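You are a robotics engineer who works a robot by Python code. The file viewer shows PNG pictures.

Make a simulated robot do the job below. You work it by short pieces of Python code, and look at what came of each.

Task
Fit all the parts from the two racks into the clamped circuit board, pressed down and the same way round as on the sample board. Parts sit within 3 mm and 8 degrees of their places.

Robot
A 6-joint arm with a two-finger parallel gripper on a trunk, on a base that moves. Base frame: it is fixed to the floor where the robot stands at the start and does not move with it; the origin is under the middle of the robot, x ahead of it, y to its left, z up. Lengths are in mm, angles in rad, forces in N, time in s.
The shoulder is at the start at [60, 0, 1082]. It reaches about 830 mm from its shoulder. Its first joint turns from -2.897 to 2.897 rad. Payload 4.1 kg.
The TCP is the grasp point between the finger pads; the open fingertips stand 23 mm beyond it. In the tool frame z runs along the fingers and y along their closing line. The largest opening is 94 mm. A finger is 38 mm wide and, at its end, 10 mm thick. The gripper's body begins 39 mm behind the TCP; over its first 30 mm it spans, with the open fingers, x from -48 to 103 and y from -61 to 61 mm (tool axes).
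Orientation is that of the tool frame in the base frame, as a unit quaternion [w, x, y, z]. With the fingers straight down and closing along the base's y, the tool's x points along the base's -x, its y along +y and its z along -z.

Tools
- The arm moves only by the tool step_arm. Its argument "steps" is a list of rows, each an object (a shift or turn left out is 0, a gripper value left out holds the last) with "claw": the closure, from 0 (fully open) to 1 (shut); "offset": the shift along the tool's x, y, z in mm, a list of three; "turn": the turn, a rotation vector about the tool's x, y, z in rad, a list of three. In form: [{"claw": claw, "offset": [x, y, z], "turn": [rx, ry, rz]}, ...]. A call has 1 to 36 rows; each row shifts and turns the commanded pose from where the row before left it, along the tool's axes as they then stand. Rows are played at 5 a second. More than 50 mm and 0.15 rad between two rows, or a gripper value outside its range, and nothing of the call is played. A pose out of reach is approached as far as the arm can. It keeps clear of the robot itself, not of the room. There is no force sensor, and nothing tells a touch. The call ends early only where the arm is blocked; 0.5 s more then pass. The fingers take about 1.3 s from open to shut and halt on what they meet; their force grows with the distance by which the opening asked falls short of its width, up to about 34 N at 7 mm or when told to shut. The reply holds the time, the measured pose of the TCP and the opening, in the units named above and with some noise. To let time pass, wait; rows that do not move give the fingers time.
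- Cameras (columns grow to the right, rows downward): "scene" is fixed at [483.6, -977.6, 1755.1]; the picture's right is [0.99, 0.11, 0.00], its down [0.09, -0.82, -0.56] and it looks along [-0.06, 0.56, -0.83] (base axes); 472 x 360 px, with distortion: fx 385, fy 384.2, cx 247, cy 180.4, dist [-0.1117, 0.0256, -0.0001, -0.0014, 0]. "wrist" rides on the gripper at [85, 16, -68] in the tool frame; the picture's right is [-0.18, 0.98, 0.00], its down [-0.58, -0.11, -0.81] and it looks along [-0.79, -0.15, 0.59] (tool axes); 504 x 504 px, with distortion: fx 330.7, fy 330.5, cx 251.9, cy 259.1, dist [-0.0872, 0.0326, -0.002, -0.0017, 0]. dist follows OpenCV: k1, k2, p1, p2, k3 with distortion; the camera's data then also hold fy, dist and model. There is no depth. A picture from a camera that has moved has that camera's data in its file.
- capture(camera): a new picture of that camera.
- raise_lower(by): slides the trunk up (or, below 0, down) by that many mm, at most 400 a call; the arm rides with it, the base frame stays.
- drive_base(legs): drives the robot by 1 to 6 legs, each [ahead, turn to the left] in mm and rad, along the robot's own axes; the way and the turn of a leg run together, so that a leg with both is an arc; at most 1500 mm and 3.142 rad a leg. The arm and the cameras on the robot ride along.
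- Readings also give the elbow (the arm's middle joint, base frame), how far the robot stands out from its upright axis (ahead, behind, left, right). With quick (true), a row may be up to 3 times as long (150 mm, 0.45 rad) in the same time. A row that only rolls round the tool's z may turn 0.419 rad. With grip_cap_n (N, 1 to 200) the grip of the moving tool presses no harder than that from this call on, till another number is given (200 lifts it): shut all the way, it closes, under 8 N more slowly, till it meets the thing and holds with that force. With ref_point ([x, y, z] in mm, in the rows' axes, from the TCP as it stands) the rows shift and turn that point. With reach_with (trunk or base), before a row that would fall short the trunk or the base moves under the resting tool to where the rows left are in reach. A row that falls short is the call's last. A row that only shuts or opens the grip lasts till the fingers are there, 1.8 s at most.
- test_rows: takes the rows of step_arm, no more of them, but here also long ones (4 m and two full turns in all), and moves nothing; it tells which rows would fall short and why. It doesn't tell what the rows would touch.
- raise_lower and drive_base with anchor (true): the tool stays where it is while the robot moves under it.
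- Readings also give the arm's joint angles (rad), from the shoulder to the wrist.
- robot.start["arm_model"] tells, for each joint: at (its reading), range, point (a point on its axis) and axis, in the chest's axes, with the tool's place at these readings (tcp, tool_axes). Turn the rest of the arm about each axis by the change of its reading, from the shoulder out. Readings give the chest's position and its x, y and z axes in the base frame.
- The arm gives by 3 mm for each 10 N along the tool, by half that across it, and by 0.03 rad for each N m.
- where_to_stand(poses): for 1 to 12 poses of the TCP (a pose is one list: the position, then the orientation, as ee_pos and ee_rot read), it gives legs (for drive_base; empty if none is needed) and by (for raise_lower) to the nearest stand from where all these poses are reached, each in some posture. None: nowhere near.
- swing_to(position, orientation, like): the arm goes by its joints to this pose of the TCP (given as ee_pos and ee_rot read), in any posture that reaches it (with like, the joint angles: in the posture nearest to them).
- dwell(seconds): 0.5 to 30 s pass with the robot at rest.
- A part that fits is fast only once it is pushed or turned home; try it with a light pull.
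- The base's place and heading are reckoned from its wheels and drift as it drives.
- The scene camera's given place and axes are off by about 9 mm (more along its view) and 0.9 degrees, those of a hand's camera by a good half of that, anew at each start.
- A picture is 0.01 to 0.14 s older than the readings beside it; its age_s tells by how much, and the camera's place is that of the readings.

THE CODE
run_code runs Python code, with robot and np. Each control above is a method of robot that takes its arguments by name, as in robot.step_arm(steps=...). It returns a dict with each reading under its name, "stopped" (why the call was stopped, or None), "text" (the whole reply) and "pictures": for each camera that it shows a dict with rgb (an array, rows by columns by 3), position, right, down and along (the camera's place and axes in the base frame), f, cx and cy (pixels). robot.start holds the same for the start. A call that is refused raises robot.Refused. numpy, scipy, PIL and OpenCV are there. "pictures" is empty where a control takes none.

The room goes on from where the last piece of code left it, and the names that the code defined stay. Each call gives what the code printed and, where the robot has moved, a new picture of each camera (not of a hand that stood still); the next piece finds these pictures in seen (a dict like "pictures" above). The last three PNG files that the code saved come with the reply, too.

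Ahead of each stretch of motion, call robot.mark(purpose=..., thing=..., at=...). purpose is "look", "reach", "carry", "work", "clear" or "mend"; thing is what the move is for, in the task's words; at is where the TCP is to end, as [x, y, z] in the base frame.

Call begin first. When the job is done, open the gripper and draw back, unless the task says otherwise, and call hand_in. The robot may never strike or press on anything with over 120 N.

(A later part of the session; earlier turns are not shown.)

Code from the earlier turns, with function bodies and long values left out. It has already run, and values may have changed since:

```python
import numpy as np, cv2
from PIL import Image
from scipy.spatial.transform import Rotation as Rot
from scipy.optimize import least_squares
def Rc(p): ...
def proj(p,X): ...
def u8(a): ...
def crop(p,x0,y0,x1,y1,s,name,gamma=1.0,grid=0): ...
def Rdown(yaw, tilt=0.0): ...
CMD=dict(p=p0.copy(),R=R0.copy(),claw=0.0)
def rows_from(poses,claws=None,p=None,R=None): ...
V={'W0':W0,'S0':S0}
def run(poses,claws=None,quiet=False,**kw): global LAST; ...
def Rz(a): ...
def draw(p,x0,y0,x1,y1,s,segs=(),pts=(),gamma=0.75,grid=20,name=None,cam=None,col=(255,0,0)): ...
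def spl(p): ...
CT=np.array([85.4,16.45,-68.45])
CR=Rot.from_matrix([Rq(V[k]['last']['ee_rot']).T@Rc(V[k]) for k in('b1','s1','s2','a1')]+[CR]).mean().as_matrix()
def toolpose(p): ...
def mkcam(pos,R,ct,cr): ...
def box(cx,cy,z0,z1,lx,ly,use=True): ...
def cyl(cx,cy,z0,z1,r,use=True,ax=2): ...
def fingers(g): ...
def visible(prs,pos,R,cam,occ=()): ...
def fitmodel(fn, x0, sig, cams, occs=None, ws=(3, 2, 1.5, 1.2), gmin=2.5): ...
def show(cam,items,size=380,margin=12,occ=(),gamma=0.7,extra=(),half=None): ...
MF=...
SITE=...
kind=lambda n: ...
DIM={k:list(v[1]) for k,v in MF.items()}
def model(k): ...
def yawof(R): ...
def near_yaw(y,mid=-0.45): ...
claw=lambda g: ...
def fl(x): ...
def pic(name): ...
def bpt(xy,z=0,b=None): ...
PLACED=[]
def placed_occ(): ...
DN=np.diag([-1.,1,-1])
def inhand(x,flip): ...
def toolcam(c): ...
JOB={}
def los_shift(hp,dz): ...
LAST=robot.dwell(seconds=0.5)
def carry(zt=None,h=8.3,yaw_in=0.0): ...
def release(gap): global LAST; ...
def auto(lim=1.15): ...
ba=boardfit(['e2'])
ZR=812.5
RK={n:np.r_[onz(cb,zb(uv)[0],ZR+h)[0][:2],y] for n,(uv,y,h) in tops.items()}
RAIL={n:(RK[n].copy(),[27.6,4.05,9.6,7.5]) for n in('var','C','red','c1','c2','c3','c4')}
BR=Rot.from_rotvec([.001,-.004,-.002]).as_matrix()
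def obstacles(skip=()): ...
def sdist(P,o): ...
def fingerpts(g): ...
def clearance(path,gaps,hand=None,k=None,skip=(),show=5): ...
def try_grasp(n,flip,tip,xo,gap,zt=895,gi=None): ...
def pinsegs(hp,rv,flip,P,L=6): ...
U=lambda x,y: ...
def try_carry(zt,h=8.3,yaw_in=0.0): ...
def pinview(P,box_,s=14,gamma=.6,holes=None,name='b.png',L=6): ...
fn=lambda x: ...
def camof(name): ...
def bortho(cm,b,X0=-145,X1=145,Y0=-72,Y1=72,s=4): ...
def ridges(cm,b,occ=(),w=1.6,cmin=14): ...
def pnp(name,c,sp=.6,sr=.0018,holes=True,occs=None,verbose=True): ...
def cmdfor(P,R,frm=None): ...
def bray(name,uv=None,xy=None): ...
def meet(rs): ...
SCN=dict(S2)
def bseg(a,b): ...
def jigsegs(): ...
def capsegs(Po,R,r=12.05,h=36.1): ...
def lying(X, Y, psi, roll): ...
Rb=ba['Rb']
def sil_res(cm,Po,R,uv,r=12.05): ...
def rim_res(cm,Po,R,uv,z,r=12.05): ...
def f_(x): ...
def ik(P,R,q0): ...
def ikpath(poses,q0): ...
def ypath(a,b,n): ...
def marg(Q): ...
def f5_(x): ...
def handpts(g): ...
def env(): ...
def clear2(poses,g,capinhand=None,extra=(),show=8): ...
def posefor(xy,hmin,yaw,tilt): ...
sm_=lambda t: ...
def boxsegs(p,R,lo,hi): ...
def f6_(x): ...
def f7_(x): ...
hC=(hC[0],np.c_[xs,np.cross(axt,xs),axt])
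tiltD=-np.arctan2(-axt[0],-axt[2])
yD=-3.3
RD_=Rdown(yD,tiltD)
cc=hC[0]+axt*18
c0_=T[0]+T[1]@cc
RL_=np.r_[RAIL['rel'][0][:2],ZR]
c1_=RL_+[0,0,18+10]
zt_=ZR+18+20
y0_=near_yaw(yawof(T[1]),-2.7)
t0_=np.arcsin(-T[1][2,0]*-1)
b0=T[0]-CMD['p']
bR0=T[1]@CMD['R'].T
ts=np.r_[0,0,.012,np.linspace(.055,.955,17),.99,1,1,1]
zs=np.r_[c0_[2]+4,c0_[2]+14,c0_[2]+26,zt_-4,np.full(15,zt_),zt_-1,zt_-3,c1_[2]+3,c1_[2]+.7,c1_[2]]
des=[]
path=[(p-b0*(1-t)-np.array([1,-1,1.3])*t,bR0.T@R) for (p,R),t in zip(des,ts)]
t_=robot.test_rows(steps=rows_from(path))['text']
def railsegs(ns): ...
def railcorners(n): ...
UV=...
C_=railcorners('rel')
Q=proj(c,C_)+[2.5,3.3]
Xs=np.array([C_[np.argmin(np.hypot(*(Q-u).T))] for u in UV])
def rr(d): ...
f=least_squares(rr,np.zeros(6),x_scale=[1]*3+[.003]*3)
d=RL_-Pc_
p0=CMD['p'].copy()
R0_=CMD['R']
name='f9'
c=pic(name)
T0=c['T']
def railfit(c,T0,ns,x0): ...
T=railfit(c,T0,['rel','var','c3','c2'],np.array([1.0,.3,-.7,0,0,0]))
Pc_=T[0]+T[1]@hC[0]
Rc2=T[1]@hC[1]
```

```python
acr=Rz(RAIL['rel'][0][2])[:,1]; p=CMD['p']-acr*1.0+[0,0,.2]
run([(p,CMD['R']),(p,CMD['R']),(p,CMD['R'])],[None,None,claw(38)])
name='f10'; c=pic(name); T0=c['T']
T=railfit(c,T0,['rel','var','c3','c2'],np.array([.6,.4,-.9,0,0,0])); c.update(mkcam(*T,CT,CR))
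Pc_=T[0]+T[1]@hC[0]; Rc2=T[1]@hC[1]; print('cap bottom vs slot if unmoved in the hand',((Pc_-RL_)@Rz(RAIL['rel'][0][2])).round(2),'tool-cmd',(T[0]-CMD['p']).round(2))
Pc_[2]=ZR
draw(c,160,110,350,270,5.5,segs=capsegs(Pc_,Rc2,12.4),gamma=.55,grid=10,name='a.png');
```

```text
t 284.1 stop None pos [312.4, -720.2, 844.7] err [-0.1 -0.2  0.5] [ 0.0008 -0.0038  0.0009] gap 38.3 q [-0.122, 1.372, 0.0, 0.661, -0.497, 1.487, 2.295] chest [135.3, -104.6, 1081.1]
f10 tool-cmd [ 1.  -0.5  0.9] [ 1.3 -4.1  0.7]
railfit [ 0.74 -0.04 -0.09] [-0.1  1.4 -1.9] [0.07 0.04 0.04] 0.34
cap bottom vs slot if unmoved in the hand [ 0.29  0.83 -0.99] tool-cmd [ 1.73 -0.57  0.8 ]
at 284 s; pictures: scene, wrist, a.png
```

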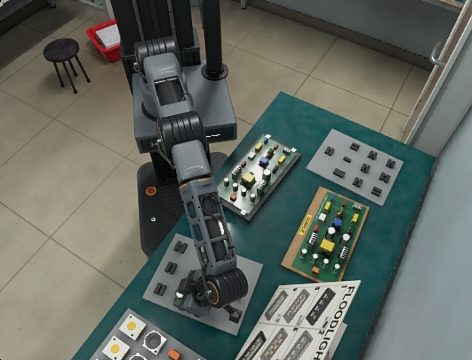

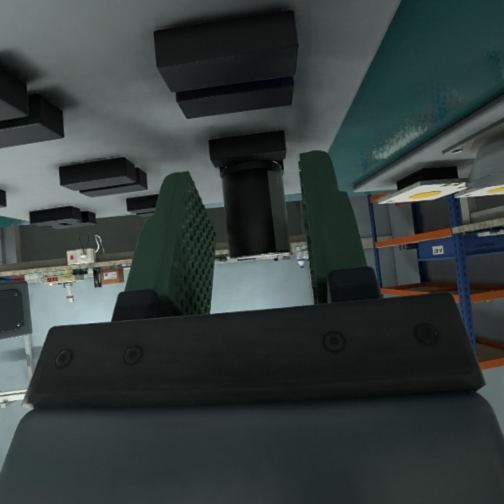

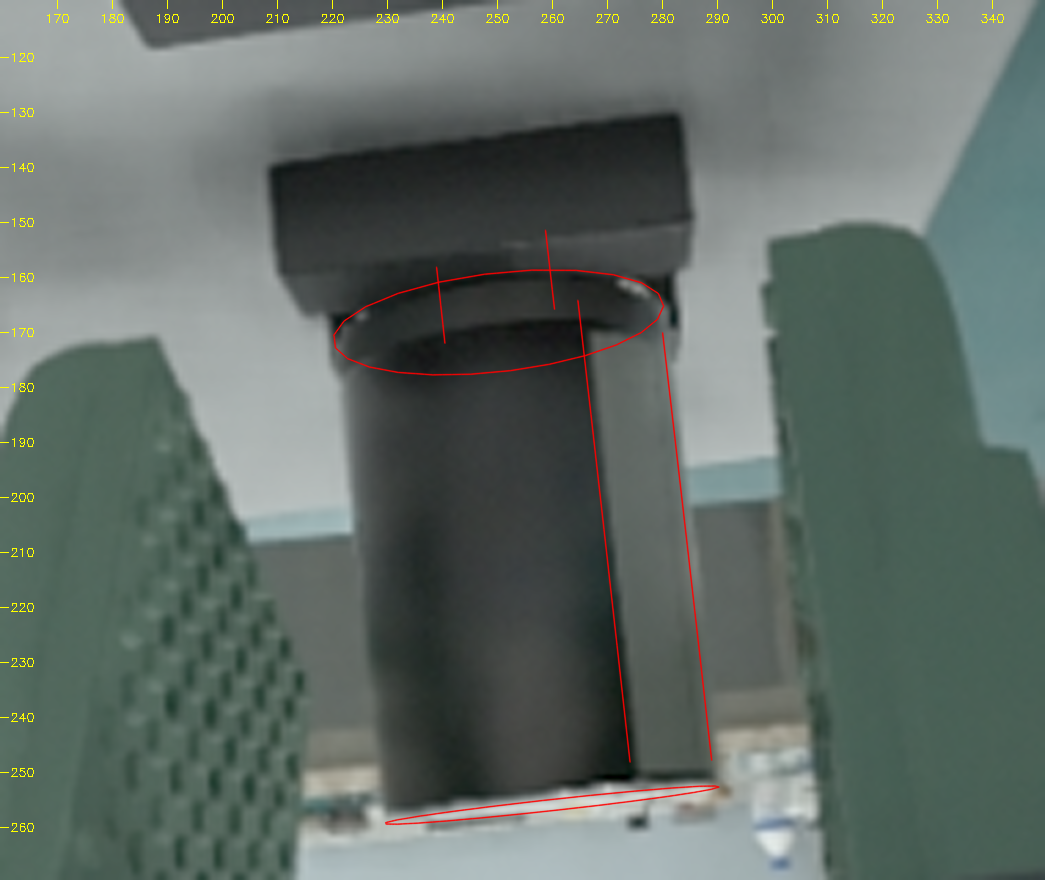

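```python
RK['C']=np.r_[Pc_[:2],-1.335]; 
yE=-1.335; y0_=near_yaw(yawof(T[1]),-3); t0_=np.arcsin(T[1][2,0]); h0=(Pc_-T[0])@T[1]; h1=np.array([-1,0,16+23.]); print(y0_,np.degrees(t0_),h0.round(1))
ts=np.r_[0,.02,np.linspace(.075,.95,15),.99,1,1]; lift=np.r_[2,5,np.full(12,7.),6,5,4,2,.5,0]
des=[]
for t,l in zip(ts,lift):
    R=Rdown(y0_+(yE-y0_)*t,t0_*(1-t)); des.append((Pc_-R@(h0+(h1-h0)*t)+[0,0,l],R))
clear2(des,48,extra=[('cap',Pc_,np.eye(3),(0,0,25,None,36.1))])
b0=T[0]-CMD['p']; bR0=T[1]@CMD['R'].T; b1_=np.array([.8,-1,.9])
path=[(p-b0*(1-t)-b1_*t,bR0.T@R if t<.5 else BR.T@R) for (p,R),t in zip(des,ts)]
Q=ikpath(path,LAST['joint angles']); print(np.abs(np.diff(Q,axis=0)).max(1).round(2),Q[-1].round(2),abs(Q[:,5]).min())
rows=rows_from(path); print(max(np.linalg.norm(r['turn']) for r in rows),max(np.linalg.norm(r['offset']) for r in rows)); print(robot.test_rows(steps=rows)['text'],Rot.from_matrix(BR).as_rotvec(),Rot.from_matrix(bR0).as_rotvec())
```

```text
-3.3005771280360445 -34.87053129437907 [ 3.7 -0.  36.8]
clear [('b:railred', (7.4, 0)), ('f:railrel', (10.5, 0)), ('f:cap', (11.5, 15)), ('f:plate', (12.2, 0)), ('f:railc3', (13.6, 0)), ('b:plate', (15.0, 0)), ('f:table', (17.3, 0)), ('f:railvar', (18.4, 7))]
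[0.02 0.07 0.15 0.13 0.11 0.1  0.12 0.14 0.16 0.18 0.19 0.2  0.2  0.19 0.17 0.16 0.14 0.08 0.02 0.  ] [ 0.05  1.03  0.    1.22 -0.01  0.89  0.02] 0.6583767655491227
0.12910732646724438 3.288450617437948
every row is in reach [ 0.001 -0.004 -0.002] [ 0.00123779 -0.00264835 -0.001231  ]
at 284 s; pictures: scene, wrist
```

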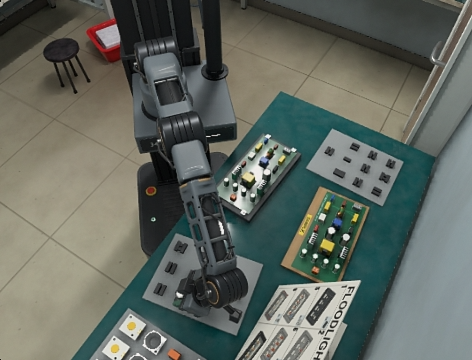

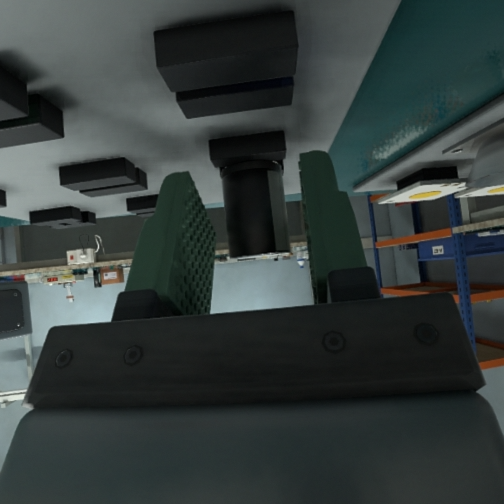

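```python
cl=[None]*len(path); cl[0]=claw(52)
robot.mark(purpose='mend',thing='large black capacitor',at=fl(des[-1][0]))
run(path,cl)
JOB.clear(); JOB.update(n='C',site='C1',flip=0,tip=16,xo=-1,k='C',thing='large black capacitor')
name='g11'; c=pic(name); T0=c['T']
def railfit2(c,T0,ns,x0,capT):
    t=toolcam(c); fn=lambda d:( [box(*( (RAIL[n][0][:2]-RL_[:2])@Rz(1.315)[:2,:2]+[0,s_*(RAIL[n][1][1]/2+RAIL[n][1][2]/2)]),-RAIL[n][1][3],0,RAIL[n][1][0],RAIL[n][1][2]) for n in ns for s_ in(-1,1)],(RL_-T0[0]-d[:3])@(Rot.from_rotvec(d[3:]).as_matrix()@T0[1]),(Rot.from_rotvec(d[3:]).as_matrix()@T0[1]).T@Rz(1.315))
    oc=[(fingers(c['gap']+1.5),np.zeros(3),np.eye(3)),([cyl(0,0,-6,36.5,13)],)+capT]
    x,sd,e=fitmodel(fn,x0,(.8,.8,.8,.0015,.0015,.0015),[t],[oc],ws=(4,3,2,1.5)); print('railfit',x[:3].round(2),(x[3:]*1e3).round(1),sd[:3].round(2),e)
    Image.fromarray(show(t,[fn(x)],900,15,oc,.55)).save('b.png')
    return T0[0]+x[:3],Rot.from_rotvec(x[3:]).as_matrix()@T0[1]
hp=(Pc_-T0[0])@T0[1]
T=railfit2(c,T0,['rel','var','c3','c2','C','c4'],np.zeros(6),(hp,DN)); c.update(mkcam(*T,CT,CR)); c['T']=T
hp=(Pc_-T[0])@T[1]; rv=Rot.from_matrix(T[1].T@Rz(-1.335)@DN.T).as_rotvec(); print('expected',hp.round(2),(rv*1e3).round(1))
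t=toolcam(c); oc=[(fingers(c['gap']+3.0),np.zeros(3),np.eye(3))]; d0=np.array(DIM['C']); fn=lambda x:(MF['C'][0](x[6:]),)+inhand(x,0)
x,sd,e=fitmodel(fn,np.r_[hp,rv,d0],np.r_[2,2,.05,.002,.002,.08,np.full(5,.05)],[t],[oc],ws=(5,3,2,1.5,1.2)); print('cap in tool',x[:3].round(2),(x[3:6]*1e3).round(1),sd[:6].round(3),e); XO=x
Image.fromarray(show(t,[fn(x)],640,22,oc,.55)).save('a.png')
```

```text
t 288.3 stop None pos [296.9, -716.4, 852.4] err [ 1.5 -0.7  1.6] [ 0.0001 -0.0084 -0.0024] gap 52.7 q [0.052, 1.031, 0.0, 1.215, 0.005, 0.894, 0.012] chest [135.3, -104.7, 1081.1]
g11 tool-cmd [ 0.5 -0.6  1.9] [ 0.9 -7.9 -2.5]
railfit [ 0.25  0.59 -0.35] [-0.8  0.3 -0.6] [0.04 0.05 0.04] 0.42
expected [-1.91 -0.26 39.61] [ 3.3  1.8 -1.1]
cap in tool [-1.95  0.01 39.6 ] [  2.8   2.1 -47. ] [0.125 0.076 0.049 0.002 0.002 0.007] 0.48
at 288 s; pictures: scene, wrist, b.png, a.png
```

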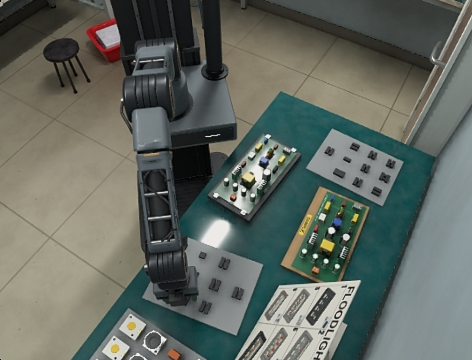

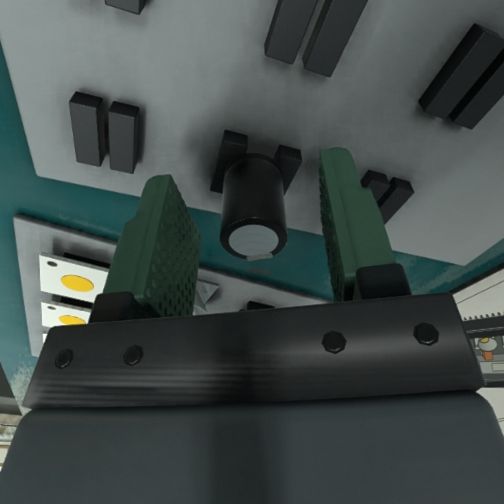

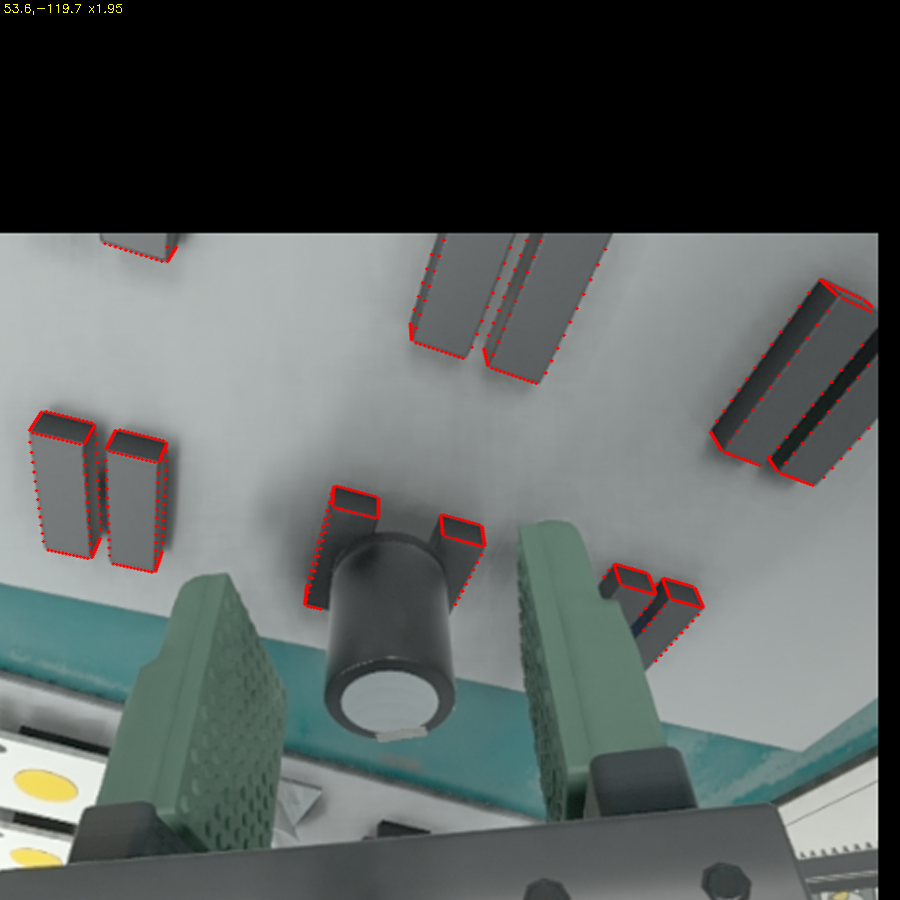

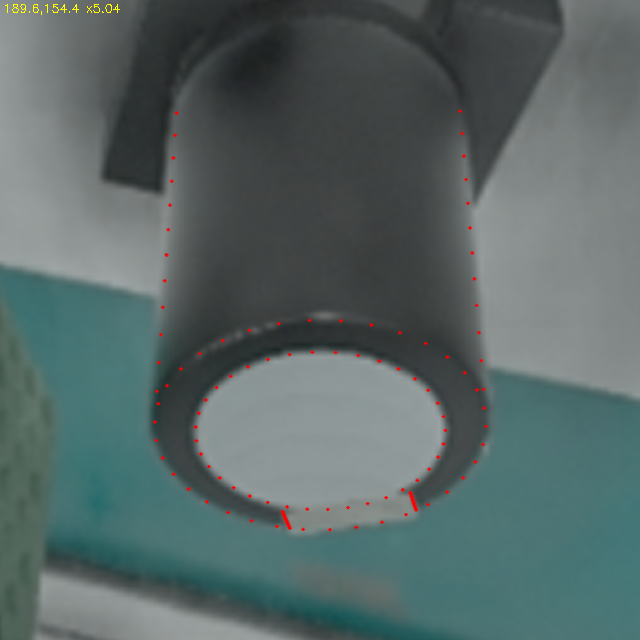

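```python
run([(CMD['p'],CMD['R'])],[1.0])
name='h12'; c=pic(name); T0=c['T']; T=railfit2(c,T0,['rel','var','c3','c2','C','c4'],np.r_[T[0]-T0[0],0,0,0],(XO[:3],DN)); c.update(mkcam(*T,CT,CR)); c['T']=T
t=toolcam(c); oc=[(fingers(c['gap']+3.0),np.zeros(3),np.eye(3))]; hz=((Pc_-T[0])@T[1])[2]
x,sd,e=fitmodel(fn,np.r_[XO[0],0,hz,0,XO[4],XO[5],XO[6:]],np.r_[1,.5,.05,.003,.002,.04,np.full(5,.05)],[t],[oc],ws=(3,2,1.5,1.2)); print('held',x[:3].round(2),(x[3:6]*1e3).round(1),x[6:].round(2),sd[:6].round(3),e)
Image.fromarray(show(t,[fn(x)],640,22,oc,.55)).save('a.png')
JOB.update(hp=x[:3].copy(),rv=x[3:6].copy(),dims=list(x[6:]))
PRE=np.array([1.0,-1.7,-1.5])
b=try_carry(876+39.6,yaw_in=x[5])
```

```text
t 289.5 stop None pos [296.8, -716.3, 852.0] err [ 1.4 -0.6  1.2] [ 0.0001 -0.0084 -0.0024] gap 23.4 q [0.052, 1.031, 0.0, 1.215, 0.005, 0.894, 0.014] chest [135.3, -104.6, 1081.2]
h12 tool-cmd [ 0.4 -0.5  1.5] [ 0.9 -7.8 -2.7]
railfit [ 0.16  0.61 -0.44] [-0.7  0.3 -1. ] [0.03 0.04 0.04] 0.41
held [-2.14 -0.02 39.12] [  0.3   2.5 -48.7] [11.95 36.15  9.02 10.   11.94] [0.125 0.102 0.049 0.003 0.002 0.007] 0.43
every row is in reach
18 rows; clear [('f:BC2', (4.4, 18)), ('f:Bblu', (5.5, 17.25)), ('f:Btr', (5.8, 18)), ('p:Btr', (8.3, 12.5)), ('f:Brel', (10.6, 18)), ('f:Bhs1', (12.4, 14.5)), ('f:Bred', (12.8, 18)), ('p:Bblu', (13.1, 18))]
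at 290 s; pictures: scene, wrist, b.png, a.png
```

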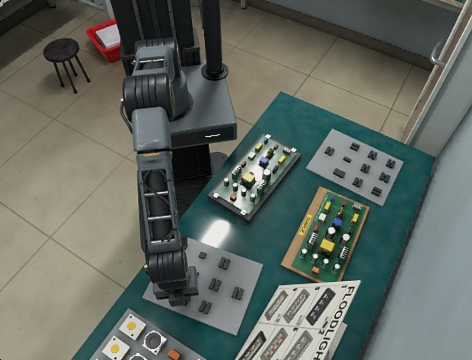

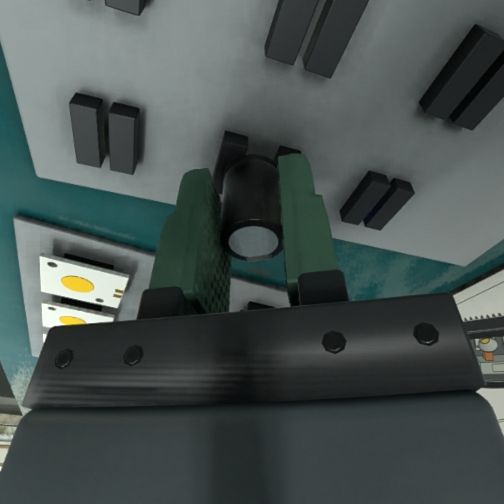

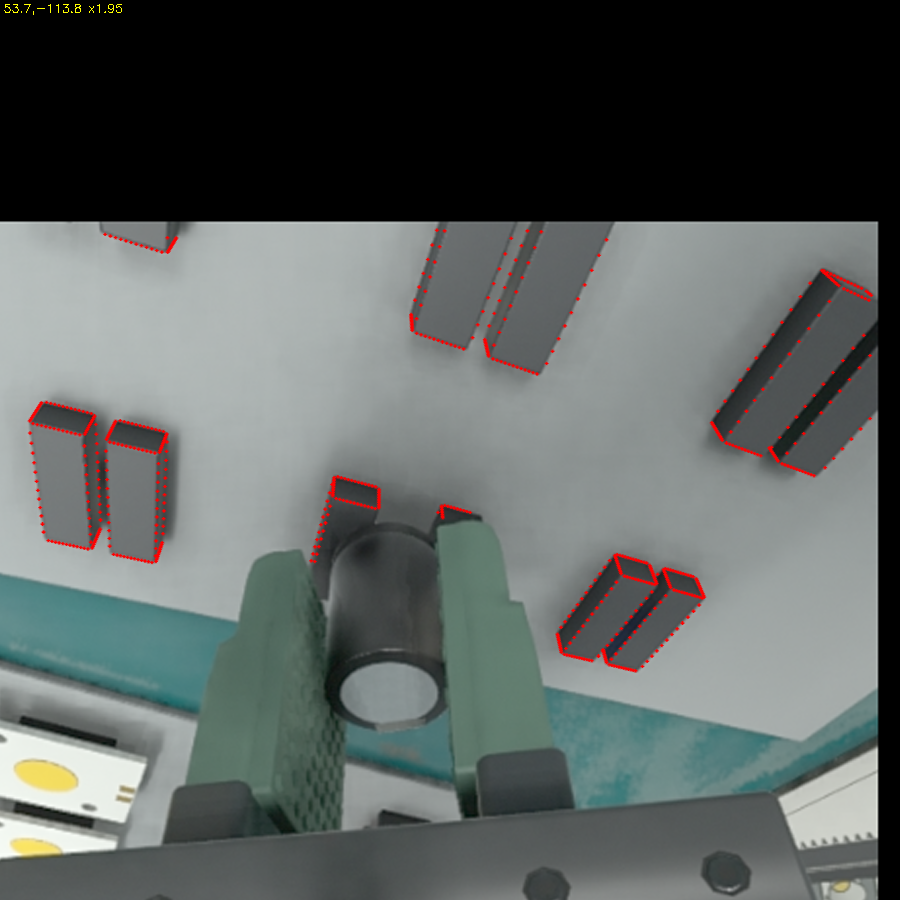

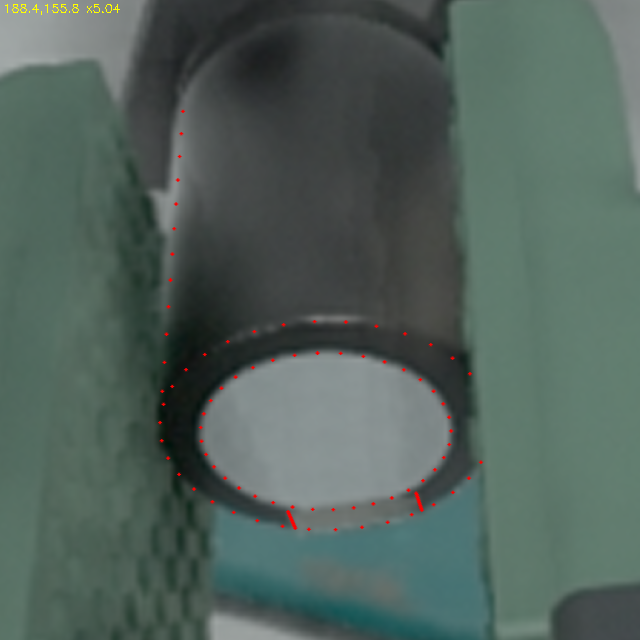

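```python
JOB['hp']=los_shift(JOB['hp'],-0.15); print(JOB['hp'])
carry(zt=879+39.1,yaw_in=float(JOB['rv'][2]))
pinview([(-5,0),(5,0)],(200,120,305,200),s=9,name='b.png')
```

```text
[-2.01150594  0.00649368 38.96539249]
17 rows
t 293.1 stop None pos [442.7, -323.8, 871.7] err [ 1.8 -1.1  1.8] [ 0.0022 -0.0035 -0.0007] gap 23.4 q [-0.759, 0.454, 0.0, 2.297, -0.007, 0.389, 1.618] chest [135.4, -104.6, 1081.1]
p98_C tool-cmd [ 1.6 -0.6  2. ] [ 2.1 -3.  -0.1]
hand fit - assumed [ 0.04 -0.07  0.  ] [2.1 1.3 0.3] [0.15 0.13] 0.44
pnp holes 0 lines 142 13 [-0.5  -0.04  0.41] [-0.9  0.   0.2] median res mm 0.006 sd [0.04 0.03 0.08]
C1 origin off [0.46 0.65 9.48] tips off [0.47 0.65 3.48] rot mrad [-1.  -0.3  2.1]
bias [ 1.13 -0.68  2.38] [ 1.2 -3.   0.1]
at 293 s; pictures: scene, wrist, a.png, b.png
```

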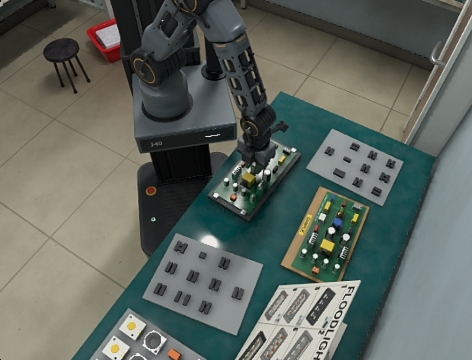

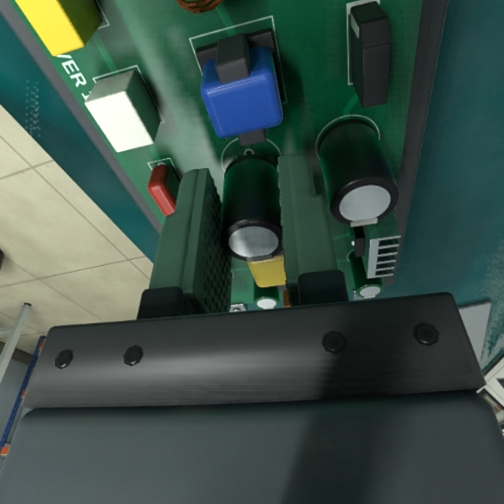

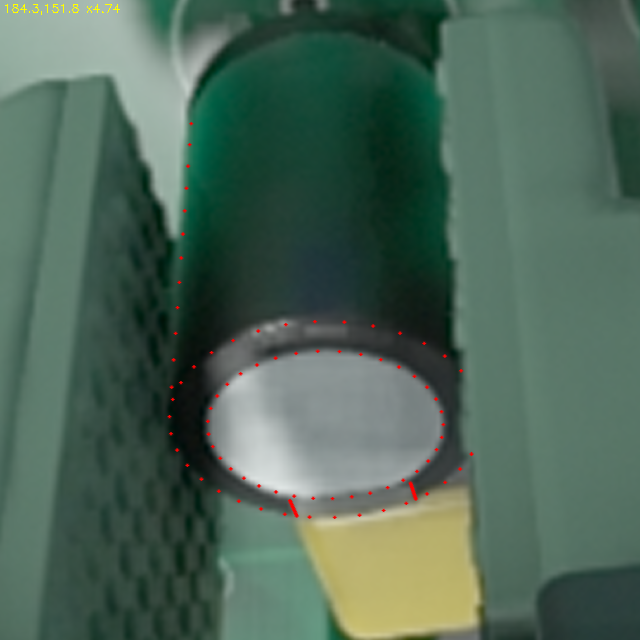

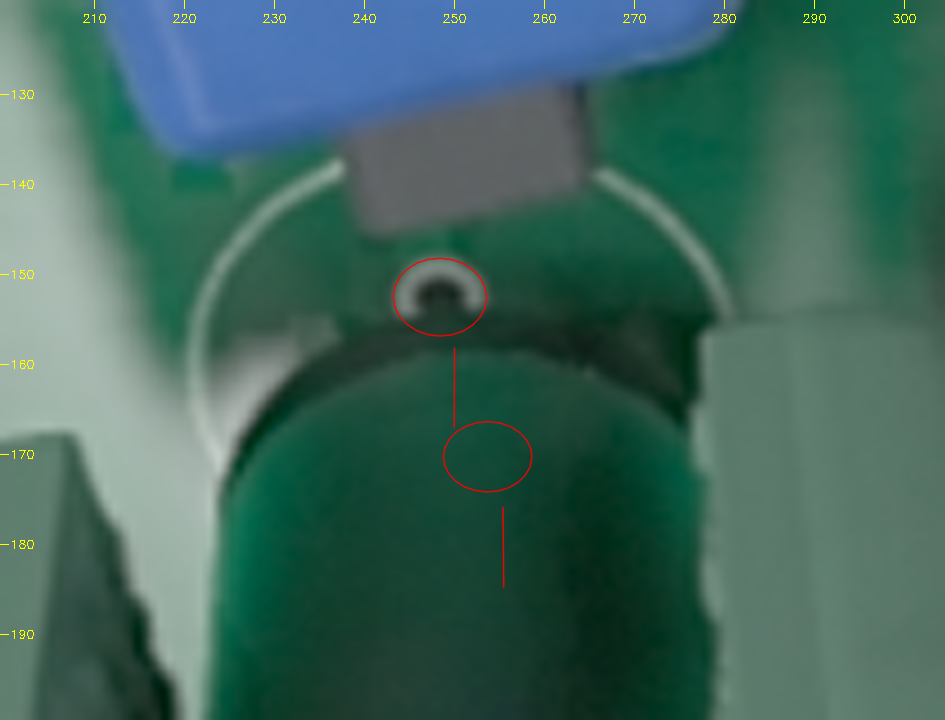

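```python
auto()
```

```text
t 294.5 stop None pos [441.3, -324.1, 866.2] err [ 0.6 -1.9  4.3] [-0.0005 -0.0027 -0.0007] gap 23.4 q [-0.761, 0.473, 0.0, 2.295, -0.009, 0.372, 1.623] chest [135.0, -104.3, 1081.2]
p99_C tool-cmd [ 0.9 -1.5  4. ] [ 0.5 -3.9 -0.2]
hand fit - assumed [-0.02 -0.05  0.  ] [1.3 0.3 0.7] [0.15 0.13] 0.47
pnp holes 0 lines 138 14 [0.38 1.1  0.29] [0.4 0.2 0.3] median res mm 0.022 sd [0.05 0.03 0.08]
C1 origin off [-0.23  0.2   3.44] tips off [-0.22  0.2  -2.56] rot mrad [-0.2 -0.3  2.1]
bias [ 1.29 -0.37  4.33] [ 0.8 -3.7  0.1]
t 295.2 stop None pos [441.7, -324.8, 862.5] err [ 1.  -2.6  7.7] [ 0.0005 -0.0044 -0.0007] gap 23.4 q [-0.759, 0.485, 0.0, 2.293, -0.005, 0.361, 1.62] chest [134.9, -104.0, 1081.4]
p100_C tool-cmd [ 0.6 -1.3  7.6] [ 1.  -5.3 -0.1]
hand fit - assumed [-0.03 -0.    0.  ] [0.4 0.1 0.2] [0.15 0.12] 0.46
pnp holes 0 lines 133 14 [0.71 1.03 0.4 ] [-0.2  0.5  0.3] median res mm 0.046 sd [0.05 0.03 0.07]
C1 origin off [-0.32  0.18 -0.  ] tips off [-0.32  0.18 -6.  ] rot mrad [0.8 0.2 2.2]
bias [ 1.27 -0.27  8.  ] [ 0.8 -4.8  0.2]
at 295 s; pictures: scene, wrist, a.png
```

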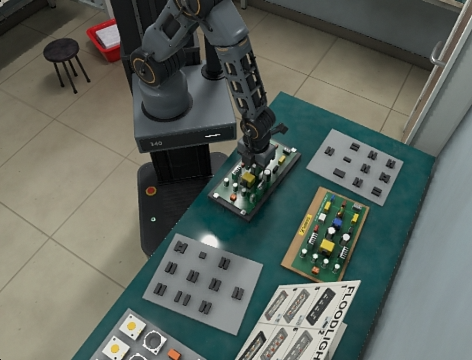

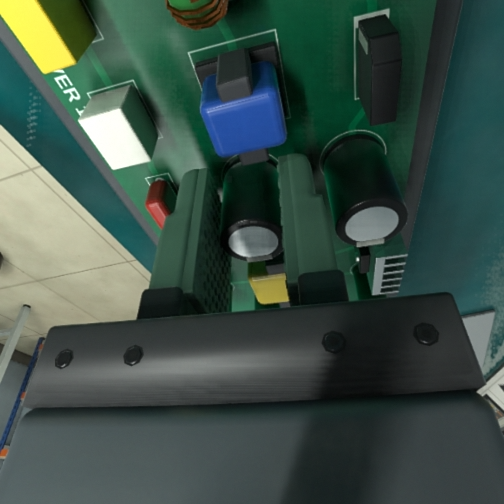

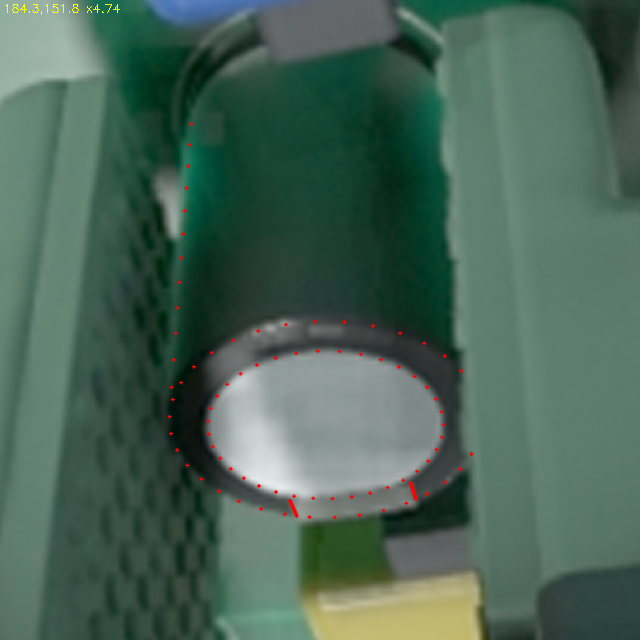

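```python
release(28.5)
name='z1'; c=pic(name); occ=[(fingers(c['gap']+1.5),)+c['T']]+placed_occ(); T=pnp(name,c); V[name]['Tv']=T
```

```text
t 296.1 stop None pos [442.1, -324.0, 863.1] err [ 1.4 -1.8  2.2] [ 0.0005 -0.0044 -0.0007] gap 28.5 q [-0.761, 0.48, 0.0, 2.297, -0.005, 0.363, 1.62] chest [134.5, -105.1, 1082.6]
placed ['y2', 'org', 'tr', 'blu', 'y1', 'fus', 'grey', 'br', 'C2', 'hs2', 'var', 'tor', 'red', 'rel', 'hs1', 'c2', 'c3', 'c4', 'c1', 'C1']
z1 tool-cmd [ 0.6 -1.   3.2] [ 1.  -5.5  0.2]
pnp holes 0 lines 130 14 [ 0.83  0.55 -0.34] [ 1.  -0.8 -0.1] median res mm 0.005 sd [0.05 0.03 0.07]
at 296 s; pictures: scene, wrist
```

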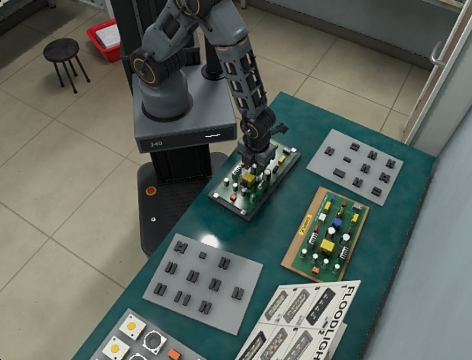

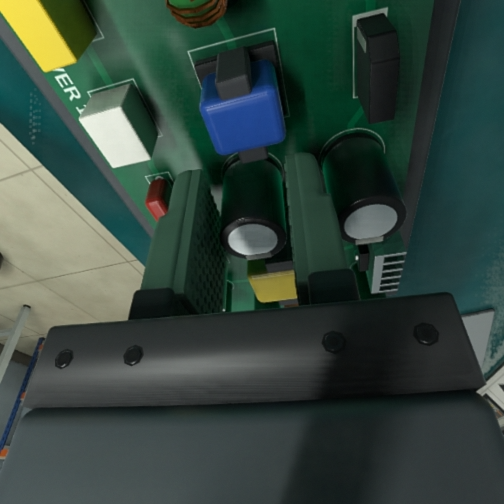

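```python
p0=CMD['p'].copy(); R0_=CMD['R']; b_=(p0-ba['board'][:3])@Rb
W=[(0,0,7),(0,0,22),(0,0,42),(-8,0,62),(-28,-2,80),(-56,-4,92),(-82,-6,98),(-99,-8,100),(-106,-8,100)]
path=[(p0+Rb@np.array(w,float),Rz(-0.0)@R0_) for w in W]; cl=[None]*len(path); cl[3]=0.0
t_=robot.test_rows(steps=rows_from(path))['text']; assert t_.startswith('every'),t_
clearance(path,[28.5]*4+[94]*8)
robot.mark(purpose='clear',thing='circuit board',at=fl(path[-1][0]))
run(path,cl)
robot.dwell(seconds=0.5) if LAST['finger_gap']<90 else None
name='z2'; c=pic(name); occ=[(fingers(c['gap']+1.5),)+c['T']]+placed_occ(); T=pnp(name,c); V[name]['Tv']=T
crop(c,110,0,420,300,3.6,'a.png',.7,0)
```

```text
9 rows; clear [('f:BC1', (1.6, 1.75)), ('f:BC2', (3.0, 0)), ('f:Btr', (6.0, 0)), ('f:Bblu', (6.2, 0)), ('f:Brel', (8.7, 0))]
t 298.3 stop None pos [486.3, -226.1, 963.4] err [ 1.4 -0.6  2.5] [-0.0005 -0.0027 -0.0007] gap 94.1 q [-1.08, 0.209, 0.0, 2.253, -0.005, 0.682, 1.939] chest [134.6, -105.1, 1082.7]
z2 tool-cmd [ 0.8 -0.7  3.8] [ 0.7 -2.7 -0.5]
pnp holes 0 lines 177 26 [ 0.77  0.57 -1.08] [-0.9 -0.7  0.4] median res mm 0.092 sd [0.11 0.14 0.17]
at 298 s; pictures: scene, wrist, a.png
```

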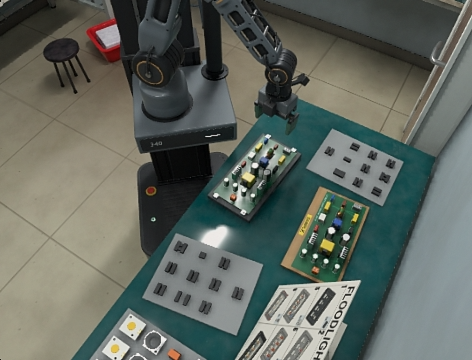

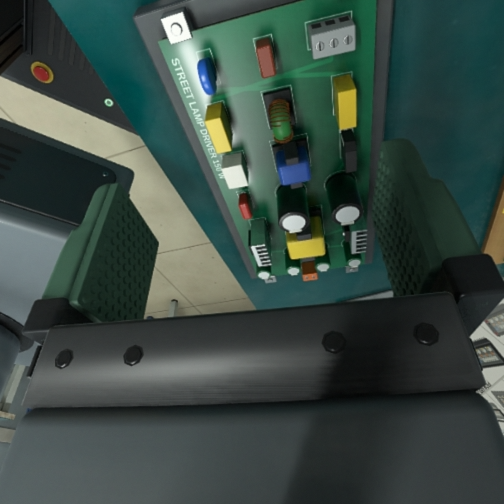

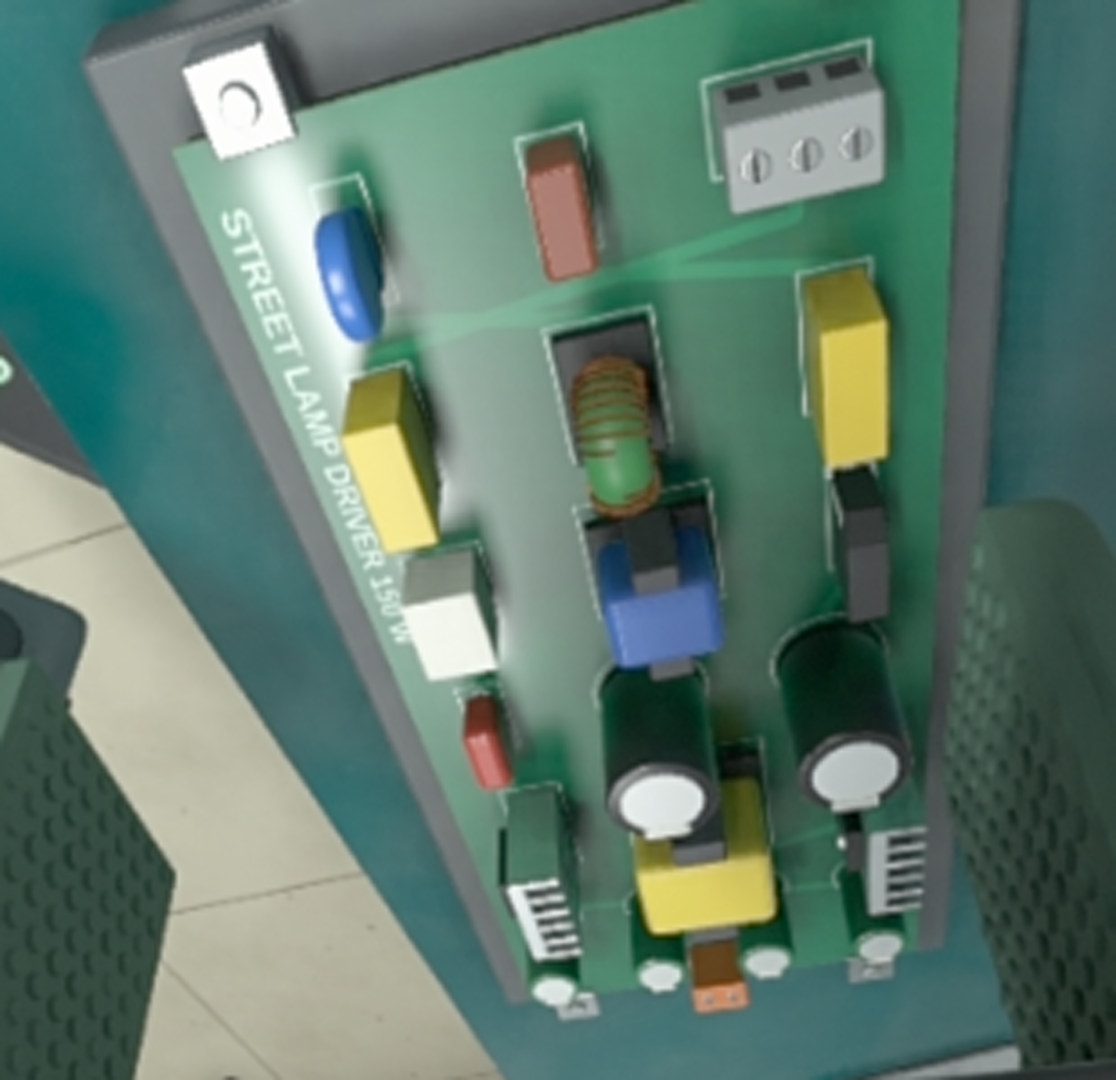

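```python
names=list(V); firstfree={'var':'p54_tor','tor':'p59_red','red':'p65_rel','rel':'p71_hs','hs1':'p76_c2','c2':'p81_c4','c3':'p86_C','c4':'p94_c3','c1':'f1','C1':'z1'}
views=['p49_var','p54_tor','p56_tor','p59_red','p62_red','p65_rel','p68_rel','p71_hs','p73_hs','p76_c2','p81_c4','p86_C','p89_c1','p94_c3','f7','p98_C','z1','z2']
V['f7']['Tv']=pnp('f7',{},occs=placed_occ(),verbose=False)
CM={}
for v in views:
    cm=mkcam(*V[v]['Tv'],CT,CR); cm['rgb']=V[v]['rgb']; cm['spl']=spl(V[v]); CM[v]=cm
RES={}
for n in PLACED:
    vs=[v for v in views if n not in firstfree or names.index(v)>=names.index(firstfree[n])]; k=kind(n); cams=[]; ocs=[]; used=[]
    for v in vs:
        g=V[v]['last']['finger_gap']; oc=[(fingers(g+1.5)+[box(0,0,-5,45,26,max(g,1))]*(g<30 and v!='z1'),)+V[v]['Tv']]+[(model(kind(m)),bpt(SITE[m]),Rb) for m in PLACED if m!=n and (m not in firstfree or names.index(v)>=names.index(firstfree[m]))]
        P,Tn,F=visible(model(k),bpt(SITE[n]),Rb,CM[v],oc)
        if F.sum()>.3*len(F)*.5 and ((bpt(SITE[n])-CM[v]['position'])@Rc(CM[v]))[2]>30: cams.append(CM[v]); ocs.append(oc); used.append(v)
    fn=lambda x:(model(k),bpt(SITE[n])+Rb@x[:3],Rb@Rot.from_rotvec(x[3:6]).as_matrix())
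    x,sd,e=fitmodel(fn,np.zeros(6),(2,2,2,.03,.03,.06),cams,ocs,ws=(3,2,1.5)); RES[n]=x
    print('%5s'%n,'dX dY dZ',x[:3].round(2),'deg',np.degrees(x[3:]).round(1),'sd z',sd[2].round(2),'views',len(used),used[-1] if used else None)
Image.fromarray(np.hstack([u8(cv2.resize(V[n]['rgb'][:330].astype(np.float32),None,fx=1.6,fy=1.6,interpolation=cv2.INTER_CUBIC)) for n in('s1','s2')])).save('b.png')
A=[robot.capture(camera='scene')['pictures']['scene'] for _ in range(6)]; SCN['rgb']=np.mean([a['rgb'].astype(np.float32) for a in A],0); crop(SCN,135,115,415,345,4,'a.png',.8,0)
```

```text
y2 dX dY dZ [ 0.46 -0.68 -0.08] deg [-1.5 -0.7 -0.5] sd z 0.06 views 8 z2
  org dX dY dZ [ 0.59 -0.06  0.9 ] deg [-0.5 -1.8  0.1] sd z 0.05 views 8 z2
   tr dX dY dZ [ 0.36 -0.58 -0.44] deg [-1.1 -0.3 -0.5] sd z 0.06 views 7 z2
  blu dX dY dZ [-0.28  0.54 -0.05] deg [-0.5  0.6 -0.1] sd z 0.04 views 11 z2
   y1 dX dY dZ [-0.41 -0.05  0.08] deg [0.  0.4 0. ] sd z 0.04 views 7 z2
  fus dX dY dZ [-0.56 -0.43 -0.7 ] deg [-1.9  1.8 -0.9] sd z 0.09 views 2 z2
 grey dX dY dZ [-0.32  0.26  0.02] deg [1.4 1.  0.1] sd z 0.08 views 2 z2
   br dX dY dZ [ 0.13 -0.62 -0.09] deg [-1.9 -0.4 -0.1] sd z 0.03 views 11 z2
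   C2 dX dY dZ [ 0.55  0.39 -0.42] deg [ 0.7 -0.7  0.7] sd z 0.02 views 10 z2
  hs2 dX dY dZ [0.13 0.09 0.05] deg [ 0.2 -0.2 -0.2] sd z 0.01 views 7 z2
  var dX dY dZ [ 0.02  1.08 -0.22] deg [ 3.  -0.5 -0.5] sd z 0.08 views 3 z2
  tor dX dY dZ [-1.19  0.21  1.83] deg [-0.  -0.9  0.3] sd z 0.74 views 1 z2
  red dX dY dZ [0.33 0.01 0.1 ] deg [-0.8 -1.5  0.6] sd z 0.05 views 6 z2
  rel dX dY dZ [-0.89  0.51  0.64] deg [ 0.7  1.8 -0.6] sd z 0.15 views 4 z2
  hs1 dX dY dZ [-0.39  0.08  0.13] deg [-0.3  0.7  0.2] sd z 0.02 views 5 z2
   c2 dX dY dZ [ 0.03  0.12 -0.28] deg [ 0.2 -0.9 -0.3] sd z 0.04 views 5 z2
   c3 dX dY dZ [ 0.02  0.   -0.3 ] deg [ 0.  -0.1  0.2] sd z 0.04 views 3 z2
   c4 dX dY dZ [ 0.17  0.19 -0.43] deg [ 0.2 -0.2  0.3] sd z 0.17 views 2 z2
   c1 dX dY dZ [ 0.07 -0.04 -0.2 ] deg [-0.1 -0.3 -0.1] sd z 1.05 views 1 z2
   C1 dX dY dZ [-0.71 -0.04  0.18] deg [-0.3  0.3 -0.3] sd z 0.28 views 2 z2
at 298 s; pictures: b.png, a.png
```

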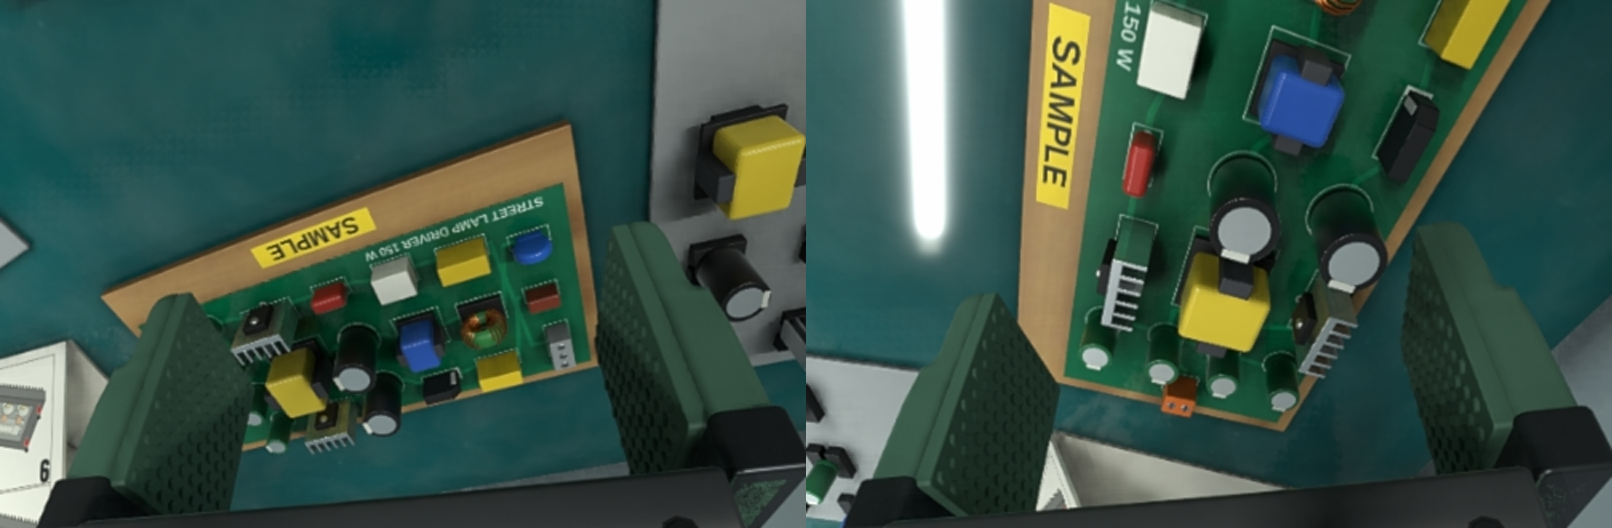

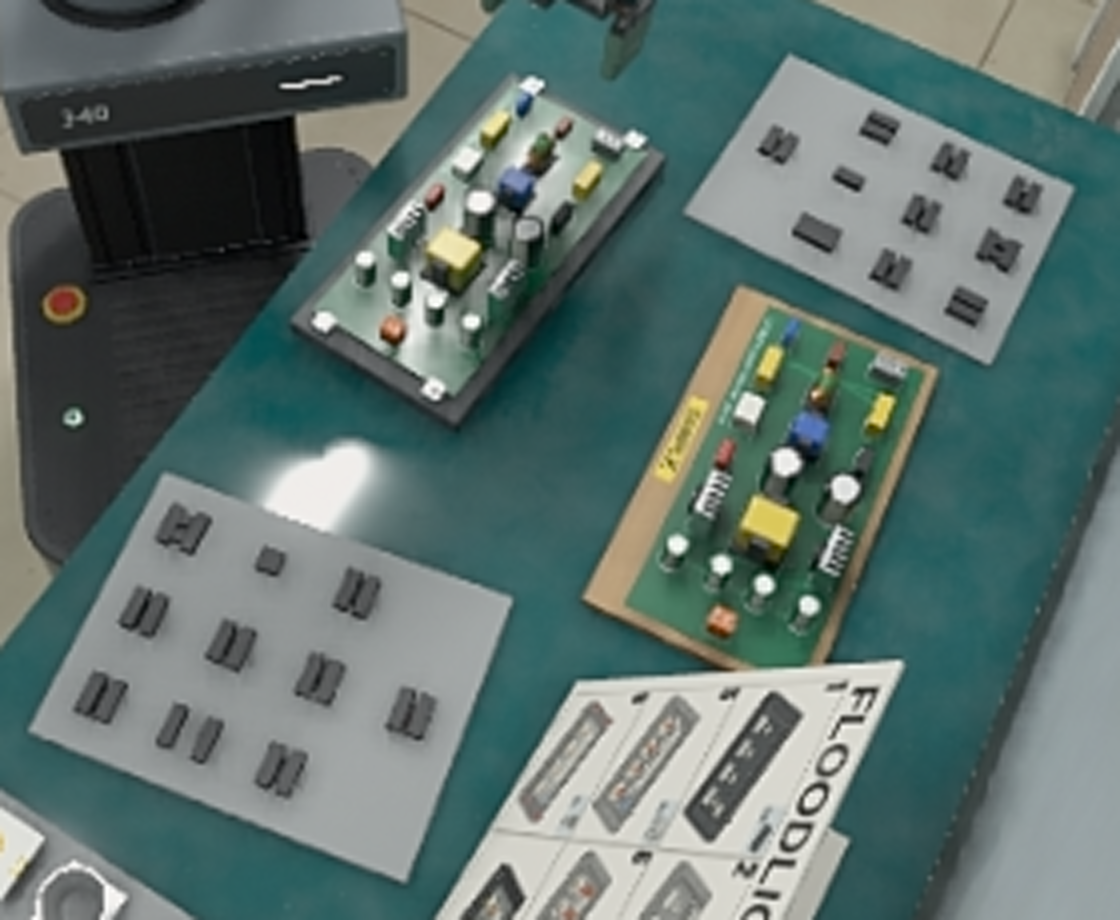

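```python
def refit(n,vs,sg=1.0):
    k=kind(n); cams=[];ocs=[]
    for v in vs:
        if v not in CM:
            if 'Tv' not in V[v]: V[v]['Tv']=pnp(v,{},occs=placed_occ(),verbose=False)
            cm=mkcam(*V[v]['Tv'],CT,CR); cm['rgb']=V[v]['rgb']; cm['spl']=spl(V[v]); CM[v]=cm
        g=V[v]['last']['finger_gap']; cams.append(CM[v]); ocs.append([(fingers(g+1.5),)+V[v]['Tv']]+[(model(kind(m)),bpt(SITE[m]),Rb) for m in PLACED if m!=n and (m not in firstfree or names.index(v)>=names.index(firstfree[m]))])
    d0=np.array(DIM[k],float); fn=lambda x:(MF[k][0](x[6:]),bpt(SITE[n])+Rb@x[:3],Rb@Rot.from_rotvec(x[3:6]).as_matrix())
    x,sd,e=fitmodel(fn,np.r_[np.zeros(6),d0],np.r_[1,1,2,.02,.02,.03,np.full(len(d0),sg)],cams,ocs,ws=(2.5,1.8,1.3,1.1)); print(n,x[:3].round(2),np.degrees(x[3:6]).round(1),'dims',x[6:].round(1),'sd z',sd[2].round(2),e)
    return np.hstack([show(cm,[fn(x)],330,10,oc,.6) for cm,oc in list(zip(cams,ocs))[:4]])
Image.fromarray(np.vstack([refit('org',['p81_c4','p89_c1','f7','f2','p76_c2','f6','p94_c3']),refit('rel',['p86_C','p98_C','z1','z2']),refit('tor',['z2','p59_red','p65_rel','p86_C'],.15)])).save('a.png')
s0=V['S0']['rgb'] if V['S0']['rgb'].shape[1]==472 else robot.start['pictures']['scene']['rgb']
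Image.fromarray(np.hstack([u8(cv2.resize(a.astype(np.float32),None,fx=1.7,fy=1.7,interpolation=cv2.INTER_CUBIC)) for a in(s0,SCN['rgb'])])).save('b.png')
```

```text
org [ 0.29 -0.42 -0.81] [-1.6 -0.4  0.2] dims [12.7 15.9 17.6] sd z 0.08 0.57
rel [-0.01 -0.13 -1.95] [-0.5 -0.1  0.1] dims [20.6 15.5 17.7] sd z 0.2 0.4
tor [-0.18  0.09 -0.23] [ 0.  -0.2  0.1] dims [25.4 18.   3.9 17.8 13.5 13.4] sd z 0.34 0.37
at 298 s; pictures: a.png, b.png
```

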